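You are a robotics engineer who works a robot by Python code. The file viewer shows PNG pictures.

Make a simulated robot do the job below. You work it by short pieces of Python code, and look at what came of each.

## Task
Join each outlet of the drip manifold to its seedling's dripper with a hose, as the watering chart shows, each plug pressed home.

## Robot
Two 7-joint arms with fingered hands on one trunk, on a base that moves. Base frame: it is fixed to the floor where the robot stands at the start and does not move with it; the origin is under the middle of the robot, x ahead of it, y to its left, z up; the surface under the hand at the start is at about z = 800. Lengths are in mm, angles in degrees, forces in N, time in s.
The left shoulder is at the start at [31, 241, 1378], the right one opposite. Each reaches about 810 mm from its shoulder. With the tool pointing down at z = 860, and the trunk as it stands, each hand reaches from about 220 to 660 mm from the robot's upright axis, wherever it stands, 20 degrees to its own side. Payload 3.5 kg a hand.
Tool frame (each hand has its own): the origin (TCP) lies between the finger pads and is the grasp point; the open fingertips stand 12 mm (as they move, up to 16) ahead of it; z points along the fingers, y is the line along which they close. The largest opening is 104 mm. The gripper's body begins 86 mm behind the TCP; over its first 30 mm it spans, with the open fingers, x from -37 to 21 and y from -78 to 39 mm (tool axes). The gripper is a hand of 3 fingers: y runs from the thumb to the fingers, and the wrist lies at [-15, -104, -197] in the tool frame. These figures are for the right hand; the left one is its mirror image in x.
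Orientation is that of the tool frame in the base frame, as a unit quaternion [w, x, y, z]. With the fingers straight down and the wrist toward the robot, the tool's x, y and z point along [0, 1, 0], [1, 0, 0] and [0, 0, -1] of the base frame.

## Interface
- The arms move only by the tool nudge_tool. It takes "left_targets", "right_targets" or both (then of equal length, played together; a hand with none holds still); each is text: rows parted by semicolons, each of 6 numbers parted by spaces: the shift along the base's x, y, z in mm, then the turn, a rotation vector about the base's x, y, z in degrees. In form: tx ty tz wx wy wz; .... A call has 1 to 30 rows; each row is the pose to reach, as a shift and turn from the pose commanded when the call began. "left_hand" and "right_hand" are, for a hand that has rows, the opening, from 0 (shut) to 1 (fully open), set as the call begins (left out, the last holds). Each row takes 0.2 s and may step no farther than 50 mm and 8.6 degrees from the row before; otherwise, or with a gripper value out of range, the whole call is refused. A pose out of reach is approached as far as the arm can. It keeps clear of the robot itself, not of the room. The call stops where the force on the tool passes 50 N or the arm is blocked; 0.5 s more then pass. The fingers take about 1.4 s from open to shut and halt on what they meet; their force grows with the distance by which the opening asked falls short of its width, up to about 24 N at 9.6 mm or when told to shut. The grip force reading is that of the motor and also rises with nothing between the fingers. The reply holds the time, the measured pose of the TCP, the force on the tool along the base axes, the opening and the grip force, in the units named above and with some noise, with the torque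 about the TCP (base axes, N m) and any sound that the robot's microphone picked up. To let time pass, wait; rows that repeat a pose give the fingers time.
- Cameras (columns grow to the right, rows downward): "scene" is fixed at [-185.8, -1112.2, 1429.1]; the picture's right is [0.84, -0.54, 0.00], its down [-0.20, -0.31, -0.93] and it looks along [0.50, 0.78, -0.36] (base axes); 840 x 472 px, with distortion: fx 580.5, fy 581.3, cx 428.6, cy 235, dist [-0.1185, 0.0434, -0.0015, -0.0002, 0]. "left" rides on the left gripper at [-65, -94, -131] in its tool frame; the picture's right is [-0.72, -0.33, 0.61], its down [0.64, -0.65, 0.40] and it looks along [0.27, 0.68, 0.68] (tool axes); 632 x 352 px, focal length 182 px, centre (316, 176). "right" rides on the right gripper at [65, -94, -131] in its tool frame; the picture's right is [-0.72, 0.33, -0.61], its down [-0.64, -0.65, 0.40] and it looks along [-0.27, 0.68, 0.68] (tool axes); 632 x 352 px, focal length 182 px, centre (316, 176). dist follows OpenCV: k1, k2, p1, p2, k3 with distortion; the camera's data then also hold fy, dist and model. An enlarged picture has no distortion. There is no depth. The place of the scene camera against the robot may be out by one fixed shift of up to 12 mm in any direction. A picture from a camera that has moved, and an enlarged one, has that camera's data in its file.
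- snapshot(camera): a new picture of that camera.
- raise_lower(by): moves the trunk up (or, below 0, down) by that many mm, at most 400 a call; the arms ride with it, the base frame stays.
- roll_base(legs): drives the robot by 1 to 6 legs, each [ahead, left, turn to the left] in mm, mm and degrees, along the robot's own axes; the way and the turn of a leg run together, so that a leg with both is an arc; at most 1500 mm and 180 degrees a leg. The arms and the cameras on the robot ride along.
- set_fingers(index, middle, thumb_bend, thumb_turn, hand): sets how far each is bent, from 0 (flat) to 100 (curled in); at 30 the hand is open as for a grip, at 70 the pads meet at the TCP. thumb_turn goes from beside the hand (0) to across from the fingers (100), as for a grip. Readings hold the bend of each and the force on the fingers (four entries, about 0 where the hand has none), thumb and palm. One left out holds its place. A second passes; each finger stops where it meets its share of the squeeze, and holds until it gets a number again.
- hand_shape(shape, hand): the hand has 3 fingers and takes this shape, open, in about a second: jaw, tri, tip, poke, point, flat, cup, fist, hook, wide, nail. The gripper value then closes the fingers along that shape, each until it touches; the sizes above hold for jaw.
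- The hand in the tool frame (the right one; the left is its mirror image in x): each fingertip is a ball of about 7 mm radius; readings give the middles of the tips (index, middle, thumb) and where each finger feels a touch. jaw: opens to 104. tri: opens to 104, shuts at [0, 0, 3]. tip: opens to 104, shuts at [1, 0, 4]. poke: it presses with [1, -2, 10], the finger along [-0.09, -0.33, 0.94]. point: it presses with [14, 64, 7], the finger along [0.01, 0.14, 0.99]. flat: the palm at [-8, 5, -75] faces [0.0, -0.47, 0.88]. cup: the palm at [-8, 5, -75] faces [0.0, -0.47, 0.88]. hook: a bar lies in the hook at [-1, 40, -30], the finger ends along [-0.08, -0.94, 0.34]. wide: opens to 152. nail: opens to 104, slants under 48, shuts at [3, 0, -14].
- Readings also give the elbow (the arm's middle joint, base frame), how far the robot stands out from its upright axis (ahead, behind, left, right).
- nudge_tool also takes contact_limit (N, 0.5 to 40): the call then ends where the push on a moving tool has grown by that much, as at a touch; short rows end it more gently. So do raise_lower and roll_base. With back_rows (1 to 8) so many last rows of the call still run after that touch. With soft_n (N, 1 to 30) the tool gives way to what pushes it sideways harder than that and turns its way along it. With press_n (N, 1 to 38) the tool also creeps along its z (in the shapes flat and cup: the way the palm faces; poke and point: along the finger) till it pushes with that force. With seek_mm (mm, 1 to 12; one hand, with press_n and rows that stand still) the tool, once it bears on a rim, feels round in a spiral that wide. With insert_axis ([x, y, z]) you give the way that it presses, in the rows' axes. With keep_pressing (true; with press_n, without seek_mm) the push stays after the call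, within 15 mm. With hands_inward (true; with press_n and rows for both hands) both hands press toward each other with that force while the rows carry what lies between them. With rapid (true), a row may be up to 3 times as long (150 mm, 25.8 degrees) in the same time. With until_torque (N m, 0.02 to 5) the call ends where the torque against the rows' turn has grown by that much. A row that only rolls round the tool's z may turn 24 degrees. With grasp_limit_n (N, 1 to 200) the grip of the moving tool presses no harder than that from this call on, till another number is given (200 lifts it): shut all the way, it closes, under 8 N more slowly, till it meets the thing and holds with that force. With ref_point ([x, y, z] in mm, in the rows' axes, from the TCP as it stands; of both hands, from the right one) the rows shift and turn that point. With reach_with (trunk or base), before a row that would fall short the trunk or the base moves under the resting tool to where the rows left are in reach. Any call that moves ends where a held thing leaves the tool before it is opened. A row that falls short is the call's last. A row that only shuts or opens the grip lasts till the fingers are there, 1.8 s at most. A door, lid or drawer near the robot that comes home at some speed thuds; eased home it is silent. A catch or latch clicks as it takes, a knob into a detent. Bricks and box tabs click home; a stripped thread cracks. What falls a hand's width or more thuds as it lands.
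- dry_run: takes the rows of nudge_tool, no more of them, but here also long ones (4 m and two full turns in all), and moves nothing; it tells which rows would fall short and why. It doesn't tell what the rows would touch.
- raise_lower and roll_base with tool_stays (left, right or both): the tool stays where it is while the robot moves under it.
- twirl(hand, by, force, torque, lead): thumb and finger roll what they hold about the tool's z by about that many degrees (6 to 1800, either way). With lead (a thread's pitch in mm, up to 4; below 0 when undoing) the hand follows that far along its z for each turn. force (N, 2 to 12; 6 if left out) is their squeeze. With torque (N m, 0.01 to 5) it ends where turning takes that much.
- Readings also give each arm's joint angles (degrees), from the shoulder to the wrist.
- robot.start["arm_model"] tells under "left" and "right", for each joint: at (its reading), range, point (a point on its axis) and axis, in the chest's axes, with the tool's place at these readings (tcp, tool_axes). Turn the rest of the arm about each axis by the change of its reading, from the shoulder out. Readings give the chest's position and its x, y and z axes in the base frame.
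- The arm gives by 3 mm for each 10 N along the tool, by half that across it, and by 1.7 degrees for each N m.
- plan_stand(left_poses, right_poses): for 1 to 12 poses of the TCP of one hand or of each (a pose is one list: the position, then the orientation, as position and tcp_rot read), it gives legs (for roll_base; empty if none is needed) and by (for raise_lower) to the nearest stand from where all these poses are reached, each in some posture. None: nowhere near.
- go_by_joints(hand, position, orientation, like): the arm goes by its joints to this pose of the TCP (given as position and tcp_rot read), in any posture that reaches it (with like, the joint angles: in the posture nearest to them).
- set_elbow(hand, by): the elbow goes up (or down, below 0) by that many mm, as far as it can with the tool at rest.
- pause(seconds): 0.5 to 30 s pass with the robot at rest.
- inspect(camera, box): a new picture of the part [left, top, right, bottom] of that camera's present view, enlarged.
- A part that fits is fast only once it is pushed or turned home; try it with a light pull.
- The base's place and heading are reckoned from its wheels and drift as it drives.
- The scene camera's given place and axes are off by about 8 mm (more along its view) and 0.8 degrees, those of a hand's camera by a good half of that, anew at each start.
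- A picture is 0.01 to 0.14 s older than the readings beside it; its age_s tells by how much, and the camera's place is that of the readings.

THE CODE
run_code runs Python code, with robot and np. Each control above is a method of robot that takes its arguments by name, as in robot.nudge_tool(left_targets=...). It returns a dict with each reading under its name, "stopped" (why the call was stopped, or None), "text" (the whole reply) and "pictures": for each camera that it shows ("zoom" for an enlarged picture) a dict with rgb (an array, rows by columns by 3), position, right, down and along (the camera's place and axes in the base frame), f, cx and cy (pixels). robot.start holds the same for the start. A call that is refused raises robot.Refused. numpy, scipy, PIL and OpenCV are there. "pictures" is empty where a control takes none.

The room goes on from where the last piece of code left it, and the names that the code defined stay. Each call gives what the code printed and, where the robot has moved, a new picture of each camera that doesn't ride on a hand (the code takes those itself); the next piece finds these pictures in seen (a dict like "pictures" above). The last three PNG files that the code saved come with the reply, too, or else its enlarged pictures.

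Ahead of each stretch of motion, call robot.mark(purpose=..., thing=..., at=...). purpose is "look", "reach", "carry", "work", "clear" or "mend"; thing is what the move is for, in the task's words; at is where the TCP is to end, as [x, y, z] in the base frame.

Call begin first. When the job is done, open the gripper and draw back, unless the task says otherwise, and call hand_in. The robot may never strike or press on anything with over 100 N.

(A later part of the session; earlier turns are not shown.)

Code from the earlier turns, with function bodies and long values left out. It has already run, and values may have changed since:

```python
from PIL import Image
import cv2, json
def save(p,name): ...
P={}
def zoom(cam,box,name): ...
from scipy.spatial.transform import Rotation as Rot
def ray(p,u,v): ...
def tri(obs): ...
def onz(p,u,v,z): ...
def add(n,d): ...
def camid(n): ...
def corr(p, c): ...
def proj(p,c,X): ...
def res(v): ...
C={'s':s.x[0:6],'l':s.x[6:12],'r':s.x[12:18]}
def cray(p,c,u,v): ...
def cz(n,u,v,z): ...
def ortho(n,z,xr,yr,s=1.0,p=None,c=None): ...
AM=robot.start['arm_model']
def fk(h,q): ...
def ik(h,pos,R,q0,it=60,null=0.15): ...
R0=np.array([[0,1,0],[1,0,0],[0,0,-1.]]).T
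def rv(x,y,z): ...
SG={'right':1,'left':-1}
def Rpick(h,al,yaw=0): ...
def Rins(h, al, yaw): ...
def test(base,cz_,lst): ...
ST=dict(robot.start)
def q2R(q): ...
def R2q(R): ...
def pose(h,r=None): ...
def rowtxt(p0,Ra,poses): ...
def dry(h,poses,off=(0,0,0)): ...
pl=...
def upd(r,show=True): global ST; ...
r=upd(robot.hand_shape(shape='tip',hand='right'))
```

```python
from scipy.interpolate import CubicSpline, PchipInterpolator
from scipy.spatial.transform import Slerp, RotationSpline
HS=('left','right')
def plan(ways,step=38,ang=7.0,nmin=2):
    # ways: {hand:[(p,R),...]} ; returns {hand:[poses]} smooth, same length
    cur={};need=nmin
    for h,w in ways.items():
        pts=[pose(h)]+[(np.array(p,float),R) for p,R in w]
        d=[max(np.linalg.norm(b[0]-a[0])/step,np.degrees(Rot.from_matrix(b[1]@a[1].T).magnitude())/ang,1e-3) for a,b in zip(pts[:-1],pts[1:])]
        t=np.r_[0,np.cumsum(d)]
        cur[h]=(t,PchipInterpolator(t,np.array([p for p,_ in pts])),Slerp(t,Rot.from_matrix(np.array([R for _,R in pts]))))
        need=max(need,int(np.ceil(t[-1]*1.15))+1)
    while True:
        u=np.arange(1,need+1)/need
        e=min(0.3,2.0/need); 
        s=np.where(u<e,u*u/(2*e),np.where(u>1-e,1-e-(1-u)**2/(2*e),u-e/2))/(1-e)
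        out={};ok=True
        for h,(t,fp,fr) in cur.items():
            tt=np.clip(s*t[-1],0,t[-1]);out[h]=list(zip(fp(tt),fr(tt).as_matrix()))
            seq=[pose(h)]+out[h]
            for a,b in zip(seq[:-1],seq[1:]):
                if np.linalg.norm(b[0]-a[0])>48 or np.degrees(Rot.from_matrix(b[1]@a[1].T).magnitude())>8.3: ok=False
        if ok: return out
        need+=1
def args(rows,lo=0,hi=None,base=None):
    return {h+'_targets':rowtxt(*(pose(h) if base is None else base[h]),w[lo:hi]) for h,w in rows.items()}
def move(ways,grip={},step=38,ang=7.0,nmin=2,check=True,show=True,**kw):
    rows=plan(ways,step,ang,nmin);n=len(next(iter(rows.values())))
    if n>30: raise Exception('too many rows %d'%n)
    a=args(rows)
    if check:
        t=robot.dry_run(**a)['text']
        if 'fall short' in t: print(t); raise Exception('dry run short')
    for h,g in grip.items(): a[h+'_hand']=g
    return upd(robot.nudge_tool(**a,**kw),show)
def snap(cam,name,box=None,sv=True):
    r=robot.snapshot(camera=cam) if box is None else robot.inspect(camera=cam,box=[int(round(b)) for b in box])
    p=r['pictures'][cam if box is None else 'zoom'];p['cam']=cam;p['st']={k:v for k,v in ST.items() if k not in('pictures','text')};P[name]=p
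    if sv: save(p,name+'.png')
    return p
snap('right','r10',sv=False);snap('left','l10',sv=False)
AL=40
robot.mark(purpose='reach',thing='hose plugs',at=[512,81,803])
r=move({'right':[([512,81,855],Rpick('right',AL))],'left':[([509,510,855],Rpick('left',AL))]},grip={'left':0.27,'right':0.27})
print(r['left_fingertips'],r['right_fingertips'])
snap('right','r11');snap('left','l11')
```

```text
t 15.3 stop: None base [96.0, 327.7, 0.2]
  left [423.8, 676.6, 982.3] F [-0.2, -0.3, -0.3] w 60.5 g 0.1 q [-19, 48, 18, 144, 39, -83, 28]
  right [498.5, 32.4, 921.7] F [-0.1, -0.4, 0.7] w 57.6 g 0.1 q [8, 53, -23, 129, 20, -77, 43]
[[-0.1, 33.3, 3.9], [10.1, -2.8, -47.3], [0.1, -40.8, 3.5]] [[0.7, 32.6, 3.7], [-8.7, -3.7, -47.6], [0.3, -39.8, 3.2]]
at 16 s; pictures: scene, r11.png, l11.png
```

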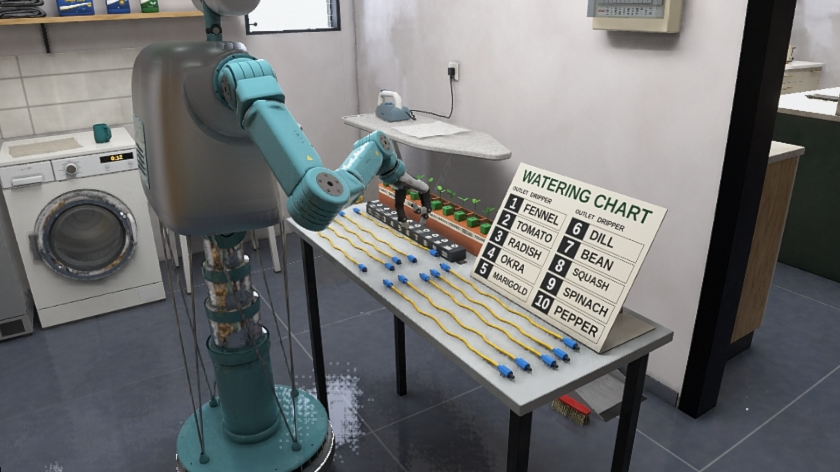

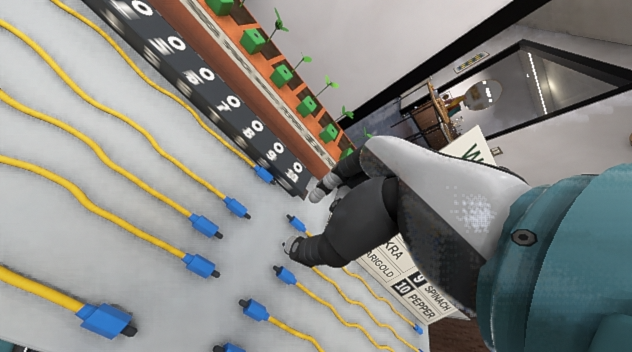

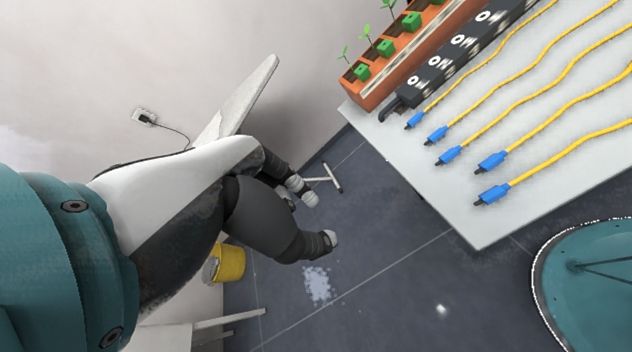

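```python
print(r['text'])
rows=plan({'right':[([512,81,855],Rpick('right',AL))],'left':[([509,510,855],Rpick('left',AL))]})
print(args(rows))
print(robot.dry_run(**args(rows))['text'])
```

```text
time_s: 15.3
left_position: [423.8, 676.6, 982.3]
left_tcp_rot: [-0.016, 0.706, 0.708, -0.005]
left_wrist_force: [-0.2, -0.3, -0.3]
left_ft_torque: [0.02, 0.02, -0.03]
left_grip_width: 60.5
left_gripper_force: 0.1
left_shape: tip
left_bend: [49.0, 93.0, 44.0, 99.0]
left_finger forces: [0.1, 0.1, 0.0, 0.1, 0.0, 0.1]
left_fingertips: [[-0.1, 33.3, 3.9], [10.1, -2.8, -47.3], [0.1, -40.8, 3.5]]
left_joint angles: [-19.1, 47.5, 18.2, 143.7, 38.7, -82.9, 27.7]
left_elbow: [86.0, 800.0, 1087.0]
left hand out of reach, approached as far as the arm can: row 2 (row 2: joint 4 at its end (1 is at the shoulder); short by 24.0 mm and 4.0 degrees)
right_position: [498.5, 32.4, 921.7]
right_tcp_rot: [0.035, 0.705, 0.707, -0.036]
right_wrist_force: [-0.1, -0.4, 0.7]
right_ft_torque: [-0.01, -0.03, 0.01]
right_grip_width: 57.6
right_gripper_force: 0.1
right_shape: tip
right_bend: [50.0, 93.0, 46.0, 99.0]
right_finger forces: [0.1, 0.0, 0.1, 0.0, 0.0, 0.0]
right_fingertips: [[0.7, 32.6, 3.7], [-8.7, -3.7, -47.6], [0.3, -39.8, 3.2]]
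right_joint angles: [7.7, 52.6, -23.4, 129.3, 20.4, -77.3, 43.2]
right_elbow: [182.8, -141.9, 1089.6]
left joints allow a turn about the tool's z of: [230.0, 0.0]
right joints allow a turn about the tool's z of: [90.0, -230.0]
trunk travel left (down, up): [-373.0, 381.0]
robot x, y, heading: [96.0, 327.7, 0.2]
stands out: [456.0, 240.0, 546.0, 550.0]
chest position: [124.9, 330.4, 1277.7]
chest axes: [[0.9971, 0.0031, -0.0766], [-0.0031, 1.0, 0.0], [0.0766, 0.0003, 0.9971]]
{'right_targets': '0.56 2.02 -2.78 -1.43 -0.01 -0.01; 2.25 8.10 -11.12 -5.71 -0.02 -0.02; 4.50 16.20 -22.23 -11.41 -0.04 -0.04; 6.75 24.30 -33.35 -17.12 -0.07 -0.06; 9.00 32.40 -44.47 -22.83 -0.09 -0.08; 11.25 40.50 -55.58 -28.54 -0.11 -0.11; 12.94 46.57 -63.92 -32.82 -0.13 -0.12; 13.50 48.60 -66.70 -34.24 -0.13 -0.13', 'left_targets': '3.55 -6.94 -5.30 1.63 -0.07 -0.03; 14.20 -27.77 -21.22 6.52 -0.26 -0.12; 28.40 -55.53 -42.43 13.04 -0.52 -0.25; 42.60 -83.30 -63.65 19.55 -0.79 -0.37; 56.80 -111.07 -84.87 26.07 -1.05 -0.50; 71.00 -138.83 -106.08 32.59 -1.31 -0.62; 81.65 -159.66 -122.00 37.48 -1.51 -0.72; 85.20 -166.60 -127.30 39.11 -1.57 -0.75'}
every row is in reach
left fingertips at the last pose, as now bent (base frame): [[528.0, 510.0, 851.0], [508.0, 485.0, 896.0], [486.0, 510.0, 853.0]]
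right fingertips at the last pose, as now bent (base frame): [[530.0, 81.0, 852.0], [507.0, 106.0, 897.0], [487.0, 81.0, 852.0]]
at 16 s; pictures: scene
```

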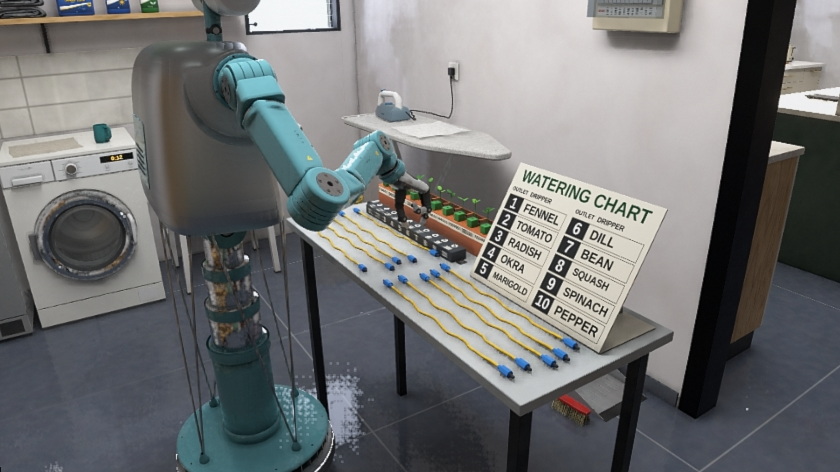

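```python
_upd=upd
def upd(r,show=True):
    _upd(r,show)
    ks=set(k for k in r.keys())
    for ln in r['text'].split('\n'):
        k=ln.split(':')[0]
        if not(k.startswith(('left_','right_','time_s','trunk travel','robot x','stands out','chest ')) or 'joints allow' in k): print('  !',ln)
    return r
snap('left','l12',[340,0,560,125]);snap('right','r12',[100,0,350,200])
r=move({'right':[([512,81,855],Rpick('right',AL))],'left':[([480,665,935],Rpick('left',6)),([509,510,855],Rpick('left',AL))]},grip={'left':0.27,'right':0.27})
print(r['left_fingertips'],r['right_fingertips'])
snap('right','r13');snap('left','l13')
```

```text
t 18.2 stop: None base [96.0, 327.7, 0.2]
  left [513.7, 507.3, 854.8] F [-0.3, -0.5, 0.1] w 26.6 g 0.0 q [18, 11, -51, 101, -36, -99, 28]
  right [512.9, 82.1, 854.4] F [-0.9, 0.4, 0.7] w 26.4 g 0.1 q [21, 28, -54, 108, -23, -98, 36]
[[-0.3, 20.5, 4.7], [9.4, -4.0, -46.3], [-0.2, -21.4, 2.4]] [[0.0, 20.7, 3.8], [-8.7, -3.7, -47.6], [-0.3, -22.1, 3.3]]
at 18 s; pictures: scene, r12.png, r13.png, l13.png
```

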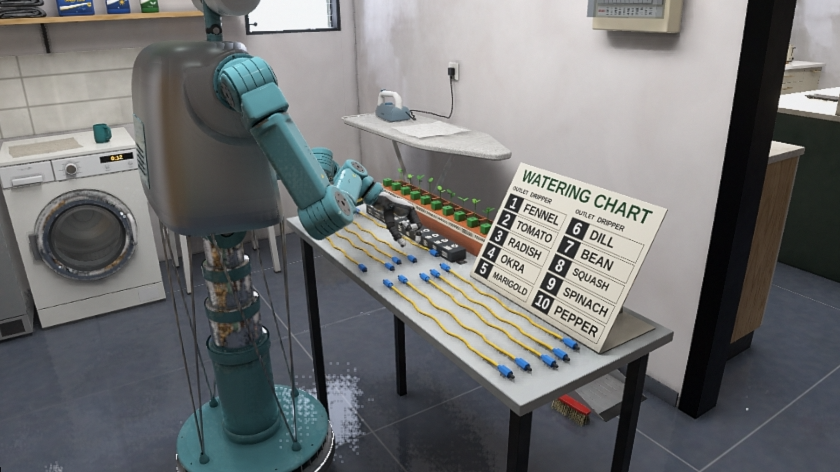

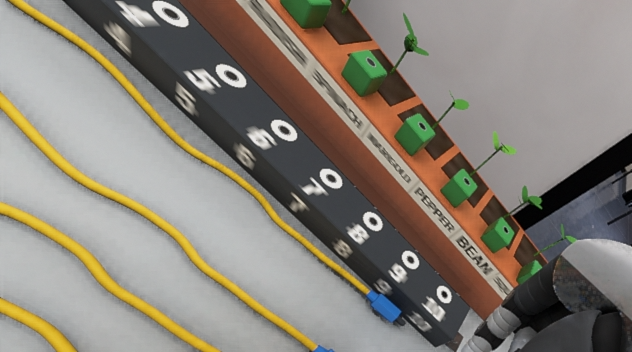

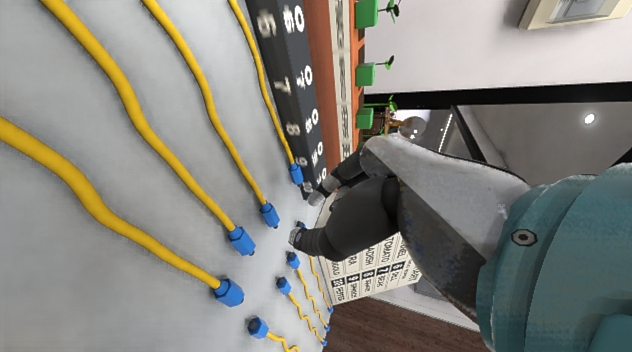

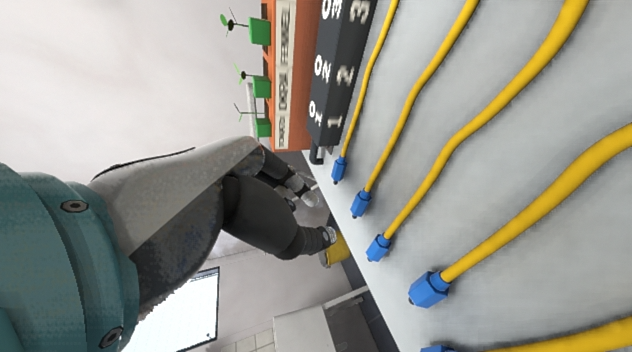

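```python
print(robot.dry_run(left_targets='0 0 0 0 0 0',right_targets='0 0 0 0 0 0')['text'])
snap('left','l14',[295,170,400,240]);snap('right','r14',[230,175,335,245])
snap('left','l15',[220,0,400,150],sv=False);snap('right','r15',[230,0,420,190],sv=False)
snap('scene','s10',[370,200,450,270])
```

```text
every row is in reach
left fingertips at the last pose, as now bent (base frame): [[532.0, 512.0, 851.0], [507.0, 485.0, 896.0], [489.0, 511.0, 852.0]]
right fingertips at the last pose, as now bent (base frame): [[532.0, 80.0, 851.0], [507.0, 106.0, 896.0], [489.0, 81.0, 852.0]]
at 18 s; pictures: scene, l14.png, r14.png, s10.png
```

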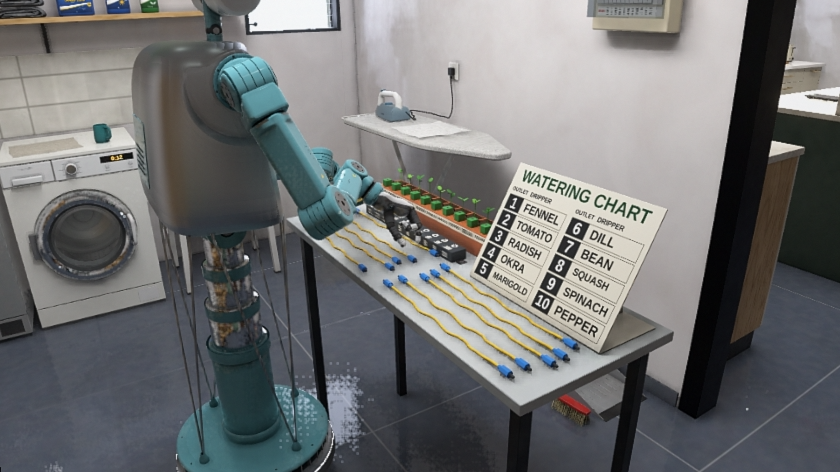

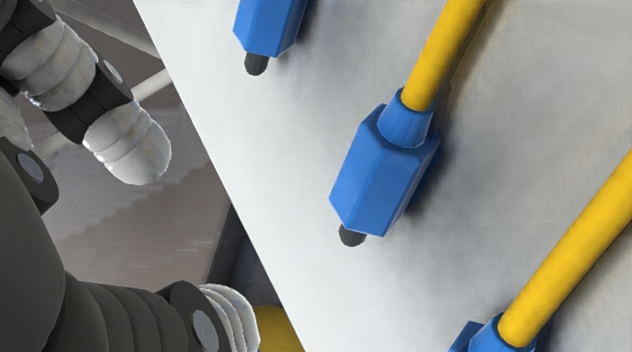

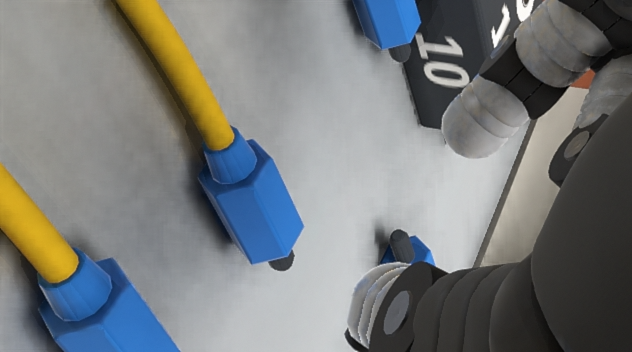

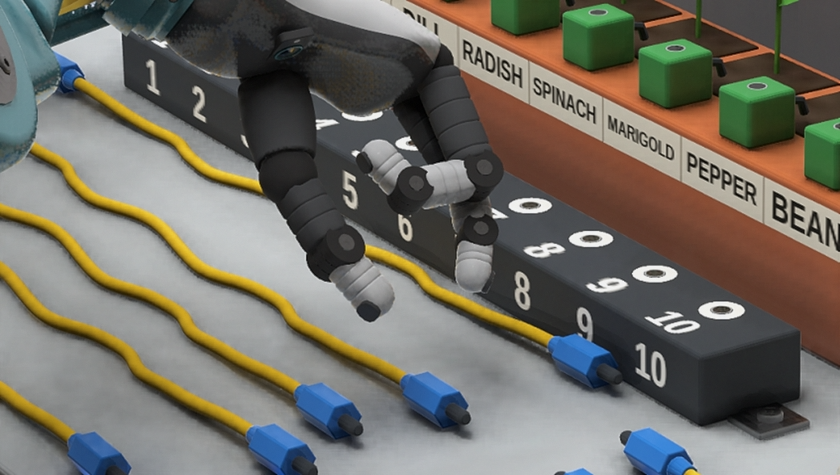

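```python
rs=robot.snapshot(camera='left');print([k for k in rs.keys()]);print(rs['text'][:600])
for n in P:
    P[n].setdefault('cam',{'s':'scene','l':'left','r':'right'}[n[0]])
def campose(p):
    R=np.array([p['right'],p['down'],p['along']],float).T;U,_,Vt=np.linalg.svd(R);return np.array(p['position'],float),U@Vt
# mount from start pictures
MOUNT={}
for h,n in (('left','l0'),('right','r0')):
    o,R=campose(P[n]);p,Rt=pose(h,robot.start);MOUNT[h]=(Rt.T@(o-p),Rt.T@R);print(h,MOUNT[h][0].round(1),MOUNT[h][1].T.round(3))
def tcp_of(p):
    o,R=campose(p);t,Rm=MOUNT[p['cam']];Rt=R@Rm.T;return o-Rt@t,Rt
for n in ('l13','l14','l15','r13','r14','r15'): print(n,tcp_of(P[n])[0].round(1),P[n]['position'],P[n]['f'],P[n]['rgb'].shape)
```

```text
['stopped', 'text', 'taken', 'pictures']
taken
left [ -64.4  -93.5 -130.8] [[-0.721 -0.326  0.612]
 [ 0.64  -0.652  0.406]
 [ 0.267  0.684  0.679]]
right [  63.6  -93.2 -129.6] [[-0.719  0.326 -0.614]
 [-0.641 -0.653  0.403]
 [-0.27   0.684  0.678]]
l13 [512.3 510.  855.3] [418.5 376.  912.2] 181.8 (352, 632, 3)
l14 [512.3 510.  855.3] [418.5 376.  912.2] 914.2 (352, 632, 3)
l15 [512.3 510.  855.3] [418.5 376.  912.2] 426.6 (352, 632, 3)
r13 [510.8  83.1 853.8] [418.  215.1 912.9] 181.8 (352, 632, 3)
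r14 [510.8  83.1 853.8] [418.  215.1 912.9] 914.2 (352, 632, 3)
r15 [510.8  83.1 853.8] [418.  215.1 912.9] 336.8 (352, 632, 3)
at 18 s; pictures: none, as the robot has not moved
```

```python
from scipy import ndimage as ndi
from scipy.spatial import ConvexHull
for h,s_ in (('left',-1),('right',1)):
    Rm=np.array([[-0.72,0.33*s_,-0.61*s_],[-0.64*s_,-0.65,0.40],[-0.27*s_,0.68,0.68]])
    MOUNT[h]=(np.array([65.*s_,-94,-131]),MOUNT[h][1])
def bluemap(p):
    a=np.asarray(p['rgb']).astype(float);return (a[...,2]-a[...,0])/(a[...,2]+a[...,0]+30)-np.clip(a[...,1]-0.85*a[...,2],0,None)/60
def blue_contour(p,uv,rad,npts=70):
    b=ndi.gaussian_filter(bluemap(p),0.6);m=b>0.21
    lab,n=ndi.label(m);H,W=m.shape
    yy,xx=np.mgrid[:H,:W];near=((xx-uv[0])**2+(yy-uv[1])**2<(rad*0.5)**2)&m
    if near.sum()<10: return None
    k=np.bincount(lab[near]).argmax();mm=ndi.binary_fill_holes(lab==k)
    cs,_=cv2.findContours(mm.astype(np.uint8),cv2.RETR_EXTERNAL,cv2.CHAIN_APPROX_NONE);c=max(cs,key=len)[:,0].astype(float)
    g=ndi.gaussian_filter(mm.astype(float),1.5);gy,gx=np.gradient(g);ii=(c[:,1].astype(int),c[:,0].astype(int))
    nrm=-np.stack([gx[ii],gy[ii]],1);nrm/=np.linalg.norm(nrm,axis=1)[:,None]+1e-9
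    a=np.asarray(p['rgb']).astype(float);d=a[...,2]-a[...,0]
    ts=np.arange(-3,3.01,0.25);S=c[:,None]+ts[None,:,None]*nrm[:,None]
    pr=ndi.map_coordinates(d,[S[...,1],S[...,0]],order=1,mode='nearest')
    ins=pr[:,:3].mean(1);out=pr[:,-3:].mean(1)
    fr=np.clip((pr-out[:,None])/(ins-out+1e-6)[:,None],0,1).mean(1)
    c2=c+nrm*(-3.125+6.25*fr)[:,None]
    o=np.stack([ndi.map_coordinates(a[...,j],[c[:,1]+3*nrm[:,1],c[:,0]+3*nrm[:,0]],order=1,mode='nearest') for j in range(3)],1)
    ok=(o[:,0]-o[:,2]<35)&(ins-out>25)&(c[:,0]>3)&(c[:,1]>3)&(c[:,0]<W-4)&(c[:,1]<H-4)&(np.linalg.norm(c-uv,axis=1)<rad*1.6)
    c2=c2[ok]
    if len(c2)<12: return None
    return c2[np.linspace(0,len(c2)-1,min(npts,len(c2))).astype(int)]
DIM=np.array([8.0,24.0,5.2,3.9,8.0])  # R, L, collar r0, r1, len
PIN=11.0
def plugverts(c,Rp,dim=None):
    # plug frame: z toward the pin, origin body centre, x through corners
    R_,L,r0,r1,lc=DIM if dim is None else dim
    a=np.arange(6)*np.pi/3;b=np.arange(12)*np.pi/6
    ring=lambda r,z,a:np.stack([r*np.cos(a),r*np.sin(a),np.full(len(a),z)],1)
    return [np.vstack([ring(R_,L/2,a),ring(R_,-L/2,a)])@Rp.T+c,np.vstack([ring(r0,-L/2,b),ring(r1,-L/2-lc,b)])@Rp.T+c]
def sdist(pts,polys):
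    o=[]
    for V in polys:
        E=ConvexHull(V).equations;o.append((pts@E[:,:2].T+E[:,2]).max(1))
    return np.min(o,0)
def Rlying(ang): # pin direction at heading ang (deg)
    z=np.array([np.cos(np.radians(ang)),np.sin(np.radians(ang)),0]);y=np.array([0,0,1.]);return np.array([np.cross(y,z),y,z]).T
def ringobs(p,c,X,kind,off=None):
    # rectified patch about X -> pixel of ring centre
    s=4;r=15 if kind=='o' else 7.5
    for it in range(3):
        g=np.arange(-r*s,r*s+1)/s;Xg,Yg=np.meshgrid(g,g,indexing='ij')
        uv=pj(p,c,np.stack([Xg.ravel()+X[0],Yg.ravel()+X[1],np.full(Xg.size,X[2])],1),off).astype(np.float32)
        H,W=p['rgb'].shape[:2]
        if uv.min()<0 or uv[:,0].max()>W-1 or uv[:,1].max()>H-1: return None
        im=cv2.remap(np.asarray(p['rgb']).astype(np.float32),uv[:,0].reshape(Xg.shape),uv[:,1].reshape(Xg.shape),cv2.INTER_LINEAR)
        if kind=='o':
            v=im.min(2);m=v>0.5*(np.percentile(v,95)+np.percentile(v,20))
        else:
            v=(im[...,1]-0.5*(im[...,0]+im[...,2]))/(im.sum(2)+30);m=v<0.5*np.percentile(v,70)
            if np.percentile(v,70)<0.08: return None
        lab,n=ndi.label(ndi.binary_fill_holes(m))
        best=None
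        for k in range(1,n+1):
            mk=lab==k;A=mk.sum()/s/s;cx,cy=Xg[mk].mean(),Yg[mk].mean()
            if A>(100 if kind=='o' else 20) and (best is None or np.hypot(cx,cy)<best[0]): best=(np.hypot(cx,cy),cx,cy,A,mk)
        if best is None: return None
        X=X+np.array([best[1],best[2],0])
    _,cx,cy,A,mk=best
    ev=np.sqrt(np.linalg.eigvalsh(np.cov(Xg[mk],Yg[mk])))*2
    if ev[1]/ev[0]>1.3 or mk[0].any() or mk[-1].any() or mk[:,0].any() or mk[:,-1].any(): return None
    return pj(p,c,X,off)[0],X,np.sqrt(A/np.pi)
def w2o(X,off):
    # world -> odometry frame; off=(dx,dy,dth) about (600,250)
    if off is None: return np.atleast_2d(X)
    c=np.array([600,250,0.]);return (np.atleast_2d(X)-c)@rv(0,0,off[2]).T+c+np.array([off[0],off[1],0])
def pj(p,c,X,off=None): return proj(p,c,w2o(X,off))
SOCK={'o%d'%i:np.array([625.7-0.17*(i-1),464.2-46.55*(i-1),823.8]) for i in range(1,11)}
SOCK.update({'d%d'%i:np.array([686.6-0.15*(i-3),400.3-58.45*(i-3),887.2]) for i in range(1,11)})
for n in ['s1','r1','r2','l1','l2','l12','r12','l15','r15','s10']:
    o=[]
    for k,X in SOCK.items():
        q=ringobs(P[n],C[n[0]],X,k[0])
        if q: o.append('%s %s r%.1f'%(k,(q[1]-X)[:2].round(1),q[2]))
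    print(n,'; '.join(o))
```

```text
s1 o1 [-2.1 -3.9] r9.2; o2 [-1.6 -3. ] r9.1; o3 [-1. -2.] r9.1; o4 [-0.4 -1. ] r9.1; o5 [ 0.1 -0.2] r9.1; o6 [0.7 0.6] r9.1; o7 [1.3 1.5] r9.1; o8 [1.9 2.4] r9.1; o9 [2.5 3.1] r9.1; o10 [3.  3.7] r9.1; d3 [-3.  -3.6] r3.7; d4 [-2.1 -2.3] r4.1; d5 [-1.3 -1.1] r4.2; d6 [-0.5 -0.1] r4.3; d7 [0.1 0.7] r4.4; d8 [1.  1.7] r4.4; d9 [1.4 3.2] r3.6; d10 [2.5 3.3] r4.4
r1 o1 [-0.9 -1.2] r9.2; o2 [-0.7 -1.3] r9.2; o3 [-0.5 -1.4] r9.2; o4 [-0.3 -1.4] r9.2; d3 [-0.7 -0.9] r4.4; d4 [-0.5 -1.1] r4.4
r2 o4 [-0.3 -1.3] r9.3; o5 [-0.1 -1.2] r9.3; o6 [ 0.1 -1.1] r9.3; o7 [ 0.3 -1. ] r9.3; o8 [ 0.5 -0.8] r9.3; o9 [ 0.7 -0.6] r9.3; o10 [ 0.9 -0.3] r9.3; d6 [-0.3 -1.1] r4.5; d7 [-0.2 -1. ] r4.4; d8 [-0.  -0.8] r4.5; d9 [ 0.1 -0.6] r4.4; d10 [ 0.2 -0.2] r4.3
l1 o1 [-1.5 -0.4] r9.5; o2 [-1.  -0.5] r9.5; o3 [-0.6 -0.4] r9.5; o4 [-0.1 -0.5] r9.5; o5 [ 0.5 -0.6] r9.5; o6 [ 1.  -0.7] r9.5; o7 [ 1.5 -0.8] r9.4; o8 [ 1.9 -0.9] r9.4; d3 [-0.9  1. ] r4.2; d4 [-0.1  0.7] r4.2; d5 [0.4 0.6] r4.2; d6 [1.1 0.3] r4.3
l2 o7 [ 1.5 -0.8] r9.4; o8 [ 1.9 -0.9] r9.4; o9 [ 2.4 -1. ] r9.4; o10 [ 2.9 -1.1] r9.4; d5 [0.4 0.6] r4.2; d6 [1.1 0.3] r4.3; d7 [1.7 0.1] r4.3; d8 [ 2.4 -0.3] r4.4; d9 [ 2.9 -0.6] r4.4; d10 [ 3.4 -1. ] r4.4
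l12 o1 [  1.1 -12.8] r9.4; o2 [  1.3 -13.4] r9.4; o3 [  1.5 -13.9] r9.4; o4 [  1.8 -14.4] r9.4
r12 o5 [-1.8 -7.6] r9.3; o6 [-1.8 -7.7] r9.3; o7 [-1.8 -7.8] r9.3; o8 [-1.9 -7.7] r9.3; o9 [-1.9 -7.6] r9.4; o10 [-2.  -7.2] r9.3
l15 
r15 o7 [  1.2 -12.2] r9.4; o8 [  0.6 -12.4] r9.4; o9 [ -0.1 -12.2] r9.5; o10 [ -0.8 -11.5] r9.4
s10 o7 [1.4 1.7] r9.0; o8 [2.  2.5] r9.0; o9 [2.5 3.2] r9.0; o10 [3.1 3.9] r9.1; d6 [-0.4  0. ] r4.4; d7 [0.2 0.9] r4.4; d8 [1.1 1.9] r4.5
at 18 s; pictures: none, as the robot has not moved
```

```python
STAND={n:0 for n in P}
for n in ['l10','l11','l12','l13','l14','l15','r10','r11','r12','r13','r14','r15']: STAND[n]=1
OFF={0:np.zeros(3),1:np.array([0,-10,0.])}
PL={'A1r':[379,101,-90],'A2r':[439,70,-90],'A3r':[473,94,-90],'A4r':[512,81,-90],'A5r':[580,80,-87],
    'A1l':[391,533,90],'A2l':[423,498,90],'A3l':[467,523,90],'A4l':[508,510,90],'A5l':[562,509,93],
    'B1l':[390,-18,90],'B2l':[431,-18,90],'B3l':[480,-38,90],'B4l':[514,-34,90],'B5l':[554,-18,90],
    'B1r':[393,-445,-90],'B2r':[435,-444,-90],'B3r':[483,-463,-90],'B4r':[516,-460,-90],'B5r':[559,-444,-90]}
PL={k:np.array(v,float) for k,v in PL.items()};ZP=803.
ROW={'o':np.array([625.,464.2,823.8,46.55,0]),'d':np.array([686.6,517.2,887.2,58.45,0])}
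def sock(k,row=None):
    r_=(ROW if row is None else row)[k[0]];i=int(k[1:])-1;a=np.radians(r_[4])
    return np.array([r_[0]+i*r_[3]*np.sin(a),r_[1]-i*r_[3]*np.cos(a),r_[2]])
def offof(n): return None if P[n]['cam']=='scene' else OFF[STAND[n]]
RO={};PO={}
def detect(n,plugs=True):
    p=P[n];c=C[p['cam'][0]];off=offof(n);RO[n]={};PO[n]={}
    o,Rc=corr(p,c)
    for k in SOCK:
        X=sock(k);z=(w2o(X,off)[0]-o)@Rc[:,2]
        if z<40: continue
        q=ringobs(p,c,X,k[0],off)
        if q and abs(q[2]-(9.3 if k[0]=='o' else 4.4))<(0.4 if k[0]=='o' else 0.3) and np.linalg.norm(q[1]-X)<(15 if k[0]=='o' else 8): RO[n][k]=q[0]
    if plugs:
      for k,v in PL.items():
        X=np.array([v[0],v[1],ZP]);z=(w2o(X,off)[0]-o)@Rc[:,2]
        if z<40: continue
        uv=pj(p,c,X,off)[0];rad=22*p['f']/z;H,W=p['rgb'].shape[:2]
        if rad<22 or not(rad*.6<uv[0]<W-rad*.6 and rad*.6<uv[1]<H-rad*.6): continue
        ct=blue_contour(p,uv,rad,40)
        if ct is not None: PO[n][k]=ct
NM=['s1','s2','s3','s4','s10','r1','r2','r3','r4','l1','l2','l3','l4','l12','r12','l14','r14','l15','r15']
for n in NM: detect(n);print(n,list(RO[n]),list(PO[n]))
def vkey(n): return tuple(np.round(P[n]['position'],1))
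def BA(NM,fitdim=True,verbose=True):
    global C,ZP,DIM,VN
    pk=sorted({k for n in NM for k in PO[n]});sk=sorted({STAND[n] for n in NM}-{0});vk=sorted({vkey(n) for n in NM if P[n]['cam']!='scene'})
    x0=np.concatenate([C['s'],C['l'],C['r'],ROW['o'],ROW['d'],[ZP],DIM]+[OFF[s] for s in sk]+[PL[k] for k in pk]+[np.zeros(6) for v in vk])
    io=34;ip=io+3*len(sk);iv=ip+3*len(pk)
    blocks=[]
    for n in NM:
        cam=P[n]['cam'][0];ic=list(range('slr'.index(cam)*6,'slr'.index(cam)*6+6))
        ivv=[] if cam=='s' else list(range(iv+6*vk.index(vkey(n)),iv+6*vk.index(vkey(n))+6))
        iof=[] if cam=='s' or STAND[n]==0 else list(range(io+3*sk.index(STAND[n]),io+3*sk.index(STAND[n])+3))
        def cc(x,ic=ic,ivv=ivv,iof=iof): return x[ic]+(x[ivv] if ivv else 0),(x[iof] if iof else None)
        if RO[n]:
            def f(x,n=n,cc=cc):
                c,off=cc(x);row={'o':x[18:23],'d':x[23:28]}
                return ((pj(P[n],c,np.array([sock(k,row) for k in RO[n]]),off)-np.array(list(RO[n].values())))/0.4).ravel()
            blocks.append((f,ic+ivv+iof+list(range(18,28)),n))
        for k,ct in PO[n].items():
            j=ip+3*pk.index(k)
            def f(x,n=n,cc=cc,j=j,ct=ct):
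                c,off=cc(x);V=plugverts(np.array([x[j],x[j+1],x[28]]),Rlying(x[j+2]),x[29:34])
                d=sdist(ct,[pj(P[n],c,v,off) for v in V])/0.7
                return np.sign(d)*np.sqrt(np.log1p(d*d))*0.5
            blocks.append((f,ic+ivv+iof+[j,j+1,j+2,28]+(list(range(29,34)) if fitdim else []),n+k))
    sig=np.full(len(x0),np.inf);mu=x0.copy();mu[:18]=0
    sig[:18]=[9,9,12,.6,.6,.6]+[3,3,4,.35,.35,.35]*2;sig[iv:]=np.tile([.5,.5,.5,.12,.12,.12],len(vk));sig[ip:iv]=np.tile([20,20,10],len(pk));sig[29:34]=2;sig[io:ip]=np.tile([20,20,2],len(sk))
    x=x0.copy()
    for it in range(14):
        Hh=np.diag(1/sig**2+1e-6);g=(x-mu)/sig**2;cost=0;rms={}
        for f,idx,nm in blocks:
            r0=f(x);J=np.zeros((len(r0),len(idx)))
            for a,i in enumerate(idx):
                x[i]+=1e-3;J[:,a]=(f(x)-r0)/1e-3;x[i]-=1e-3
            Hh[np.ix_(idx,idx)]+=J.T@J;g[idx]+=J.T@r0;cost+=r0@r0;rms[nm]=round(float(np.sqrt(np.mean(r0**2))),2)
        dx=np.linalg.solve(Hh,-g)*(0.5 if it<8 else 0.7);x+=dx
    sd=np.sqrt(np.diag(np.linalg.inv(Hh)))
    C={'s':x[:6],'l':x[6:12],'r':x[12:18]};ROW['o']=x[18:23];ROW['d']=x[23:28];ZP=x[28];DIM=x[29:34]
    for i,s in enumerate(sk): OFF[s]=x[io+3*i:io+3*i+3]
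    for i,k in enumerate(pk): PL[k]=x[ip+3*i:ip+3*i+3]
    VN={v:x[iv+6*i:iv+6*i+6] for i,v in enumerate(vk)}
    if verbose:
        print('cost',round(cost),'step',np.abs(dx).max().round(3));print({k:v.round(2) for k,v in C.items()},'sd',sd[:18].round(2));print({k:v.round(2) for k,v in ROW.items()},'ZP',ZP.round(2),sd[28].round(2),'DIM',DIM.round(2));print({k:v.round(2) for k,v in OFF.items()})
        print({k:PL[k].round(1).tolist() for k in pk});print(rms);print([v.round(2).tolist() for v in VN.values()])
import time;t0=time.time()
PO_=PO;PO={n:{} for n in NM};BA(NM,verbose=False);PO=PO_
for n in NM: detect(n)
BA(NM);print(time.time()-t0)
```

```text
s1 ['o1', 'o2', 'o3', 'o4', 'o5', 'o6', 'o7', 'o8', 'o9', 'o10', 'd5', 'd6', 'd7', 'd8', 'd10'] ['A3r', 'A4r', 'A5r', 'A5l']
s2 ['o1', 'o2', 'o3', 'o4', 'o5', 'o6', 'o7', 'o8', 'd5', 'd6'] ['A1r', 'A2r', 'A3r', 'A4r', 'A5r', 'A1l', 'A2l', 'A3l', 'A4l', 'A5l', 'B1l', 'B2l', 'B3l', 'B4l']
s3 [] ['A1r', 'A2r', 'A3r', 'A4r', 'B1l', 'B2l', 'B3l', 'B4l', 'B5l', 'B1r', 'B2r', 'B3r', 'B4r', 'B5r']
s4 [] ['B1r', 'B2r', 'B3r', 'B4r', 'B5r']
s10 ['o7', 'o8', 'o9', 'o10', 'd6', 'd7', 'd8'] ['A3r', 'A4r', 'A5r', 'A5l']
r1 ['o1', 'o2', 'o3', 'o4', 'd3', 'd4'] []
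r2 ['o4', 'o5', 'o6', 'o7', 'o8', 'o9', 'o10', 'd6', 'd7', 'd8', 'd9', 'd10'] ['A5r']
r3 [] ['A1r', 'A2r', 'A3r', 'A4r', 'B1l', 'B2l', 'B3l', 'B4l', 'B5l']
r4 [] ['A1r']
l1 ['o1', 'o2', 'o3', 'o4', 'o5', 'o6', 'o7', 'o8', 'd3', 'd4', 'd5', 'd6'] []
l2 ['o7', 'o8', 'o9', 'o10', 'd5', 'd6', 'd7', 'd8', 'd9', 'd10'] ['A4r', 'A5r', 'B4l', 'B5l']
l3 ['o9', 'o10'] ['A1r', 'A2r', 'A3r', 'A4r', 'A5r', 'B1l', 'B2l', 'B3l', 'B4l', 'B5l']
l4 [] ['A2l', 'A3l', 'A4l', 'A5l']
l12 ['o1', 'o2', 'o3', 'o4', 'd1', 'd2', 'd3'] []
r12 ['o5', 'o6', 'o7', 'o8', 'o9', 'o10', 'd6', 'd7'] ['A5r']
l14 [] ['A4l']
r14 [] ['A4r', 'B5l']
l15 [] []
r15 ['o7', 'o8', 'o9', 'o10'] ['A5r']
cost 595 step 1.364
{'s': array([-32.41,  18.73,   1.67,   0.16,   1.02,   0.79]), 'l': array([-0.41, -5.14, -0.07,  0.77,  0.38,  0.47]), 'r': array([ 2.77, -4.01, -1.88, -0.36,  0.71,  0.39])} sd [2.51 1.34 2.8  0.04 0.07 0.06 1.16 1.55 1.61 0.12 0.11 0.1  1.09 1.53
 1.59 0.12 0.1  0.09]
{'o': array([631.01, 453.27, 831.75,  45.99,  -0.95]), 'd': array([692.68, 506.23, 894.31,  57.98,  -0.96])} ZP 809.1 0.89 DIM [ 7.47 23.17  4.74  3.35  8.61]
{0: array([0., 0., 0.]), 1: array([-4.78, -3.62, -0.05])}
{'A1l': [404.5, 528.4, 85.2], 'A1r': [381.4, 97.8, -93.3], 'A2l': [437.2, 498.2, 89.8], 'A2r': [440.9, 65.3, -89.7], 'A3l': [480.4, 521.4, 88.8], 'A3r': [474.8, 88.1, -91.1], 'A4l': [521.1, 507.1, 89.2], 'A4r': [513.7, 73.5, -90.9], 'A5l': [574.4, 505.2, 90.2], 'A5r': [582.5, 71.8, -88.8], 'B1l': [389.1, -15.7, 89.0], 'B1r': [381.5, -448.7, -90.8], 'B2l': [430.0, -16.6, 89.0], 'B2r': [422.6, -449.2, -91.0], 'B3l': [479.3, -36.9, 88.3], 'B3r': [469.2, -469.3, -91.1], 'B4l': [512.6, -33.9, 88.6], 'B4r': [503.0, -466.3, -91.2], 'B5l': [553.4, -18.4, 88.7], 'B5r': [546.3, -450.4, -91.2]}
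{'s1': 0.22, 's1A3r': 0.58, 's1A4r': 0.58, 's1A5r': 0.57, 's1A5l': 0.31, 's2': 0.25, 's2A1r': 0.61, 's2A2r': 0.59, 's2A3r': 0.59, 's2A4r': 0.58, 's2A5r': 0.58, 's2A1l': 0.27, 's2A2l': 0.39, 's2A3l': 0.38, 's2A4l': 0.39, 's2A5l': 0.34, 's2B2l': 0.41, 's2B3l': 0.41, 's2B4l': 0.33, 's3A1r': 0.52, 's3A2r': 0.53, 's3A3r': 0.54, 's3A4r': 0.56, 's3B1l': 0.38, 's3B2l': 0.35, 's3B3l': 0.36, 's3B4l': 0.37, 's3B5l': 0.41, 's3B1r': 0.52, 's3B2r': 0.51, 's3B3r': 0.51, 's3B4r': 0.47, 's3B5r': 0.46, 's4B1r': 0.56, 's4B2r': 0.54, 's4B3r': 0.56, 's4B4r': 0.54, 's4B5r': 0.54, 's10': 0.22, 's10A3r': 0.64, 's10A4r': 0.61, 's10A5r': 0.64, 's10A5l': 0.74, 'r1': 0.12, 'r2': 0.23, 'r2A5r': 0.33, 'r3A1r': 0.28, 'r3A2r': 0.19, 'r3A3r': 0.25, 'r3A4r': 0.29, 'r3B1l': 0.35, 'r3B2l': 0.32, 'r3B3l': 0.32, 'r3B4l': 0.4, 'r3B5l': 0.35, 'r4A1r': 0.5, 'l1': 0.24, 'l1A5r': 0.26, 'l2': 0.31, 'l2A4r': 0.2, 'l2A5r': 0.33, 'l2B4l': 0.35, 'l2B5l': 0.35, 'l3': 0.13, 'l3A1r': 0.21, 'l3A2r': 0.19, 'l3A3r': 0.25, 'l3A4r': 0.21, 'l3A5r': 0.33, 'l3B1l': 0.43, 'l3B2l': 0.39, 'l3B3l': 0.39, 'l3B4l': 0.34, 'l3B5l': 0.34, 'l4A2l': 0.24, 'l4A3l': 0.27, 'l4A4l': 0.21, 'l4A5l': 0.23, 'l12': 0.22, 'r12': 0.23, 'r12A5r': 0.32, 'l14A4l': 0.49, 'r14A4r': 0.43, 'r14B5l': 0.87, 'l15': 0.29, 'r15': 0.41, 'r15A5r': 0.39}
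[[-0.19, 0.07, -0.03, 0.07, 0.11, 0.21], [-0.06, -0.09, 0.24, -0.02, -0.11, -0.02], [-0.3, -0.16, -0.29, 0.08, -0.07, -0.02], [0.26, -0.03, 0.09, -0.04, 0.18, 0.12], [0.11, 0.08, 0.18, -0.08, -0.03, -0.06], [0.25, -0.13, -0.22, 0.04, 0.04, -0.13]]
15.807126998901367
at 18 s; pictures: none, as the robot has not moved
```

```python
for h,s_ in (('left',-1),('right',1)):
    Rm=np.array([[-0.72,0.327*s_,-0.612*s_],[-0.64*s_,-0.652,0.404],[-0.268*s_,0.684,0.679]]).T
    U,_,Vt=np.linalg.svd(Rm);MOUNT[h]=(np.array([65.*s_,-94,-131]),U@Vt)
def overlay(n,plugs=(),tips=True,c=None,pts=(),sc=2,odom=False):
    p=P[n];c=C[p['cam'][0]] if c is None else c;off=None if odom else offof(n)
    im=cv2.resize(np.asarray(p['rgb']).astype(np.uint8),None,fx=sc,fy=sc,interpolation=cv2.INTER_CUBIC)
    T=lambda uv:np.round(((np.array(uv)+0.5)*sc-0.5)*8).astype(np.int32)
    for cen,Rp in plugs:
        for V in plugverts(cen,Rp):
            uv=pj(p,c,V,off);cv2.polylines(im,[T(uv[ConvexHull(uv).vertices])],True,(255,0,0),1,cv2.LINE_AA,3)
        a=np.arange(12)*np.pi/6
        V=np.vstack([np.stack([r_*np.cos(a),r_*np.sin(a),np.full(12,z)],1) for r_,z in ((2.7,DIM[1]/2),(2.7,DIM[1]/2+PIN-1.5),(1.6,DIM[1]/2+PIN))])@Rp.T+cen
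        uv=pj(p,c,V,off);cv2.polylines(im,[T(uv[ConvexHull(uv).vertices])],True,(255,0,255),1,cv2.LINE_AA,3)
    if tips and p['cam']!='scene':
        tp,Rt=tcp_of(p);o,Rc=corr(p,c)
        for t in np.array(p['st'][p['cam']+'_fingertips'])[[0,2]]:
            X=tp+Rt@t;uv=proj(p,c,X)[0];cv2.circle(im,tuple(T(uv).tolist()),int(8*sc*7*p['f']/np.linalg.norm(X-o)),(0,255,0),1,cv2.LINE_AA,3)
    for X in pts: cv2.circle(im,tuple(T(pj(p,c,X,off)[0]).tolist()),16,(255,128,0),-1,cv2.LINE_AA,3)
    return im
def lying(k): v=PL[k];return np.array([v[0],v[1],ZP]),Rlying(v[2])
Image.fromarray(np.vstack([overlay('l14',[lying('A4l')]),overlay('r14',[lying('A4r')])])).save('ov.png')
print({k:v for k,v in P['s10'].items() if k not in('rgb','st')})
```

```text
{'position': array([ -185.8, -1112.3,  1429.1]), 'right': array([ 0.8426, -0.5385,  0.    ]), 'down': array([-0.1963, -0.3071, -0.9312]), 'along': array([ 0.5015,  0.7847, -0.3644]), 'f': 3931.5, 'cx': 546.2, 'cy': 237.2, 'age_s': 0.066, 'cam': 'scene'}
at 18 s; pictures: ov.png
```

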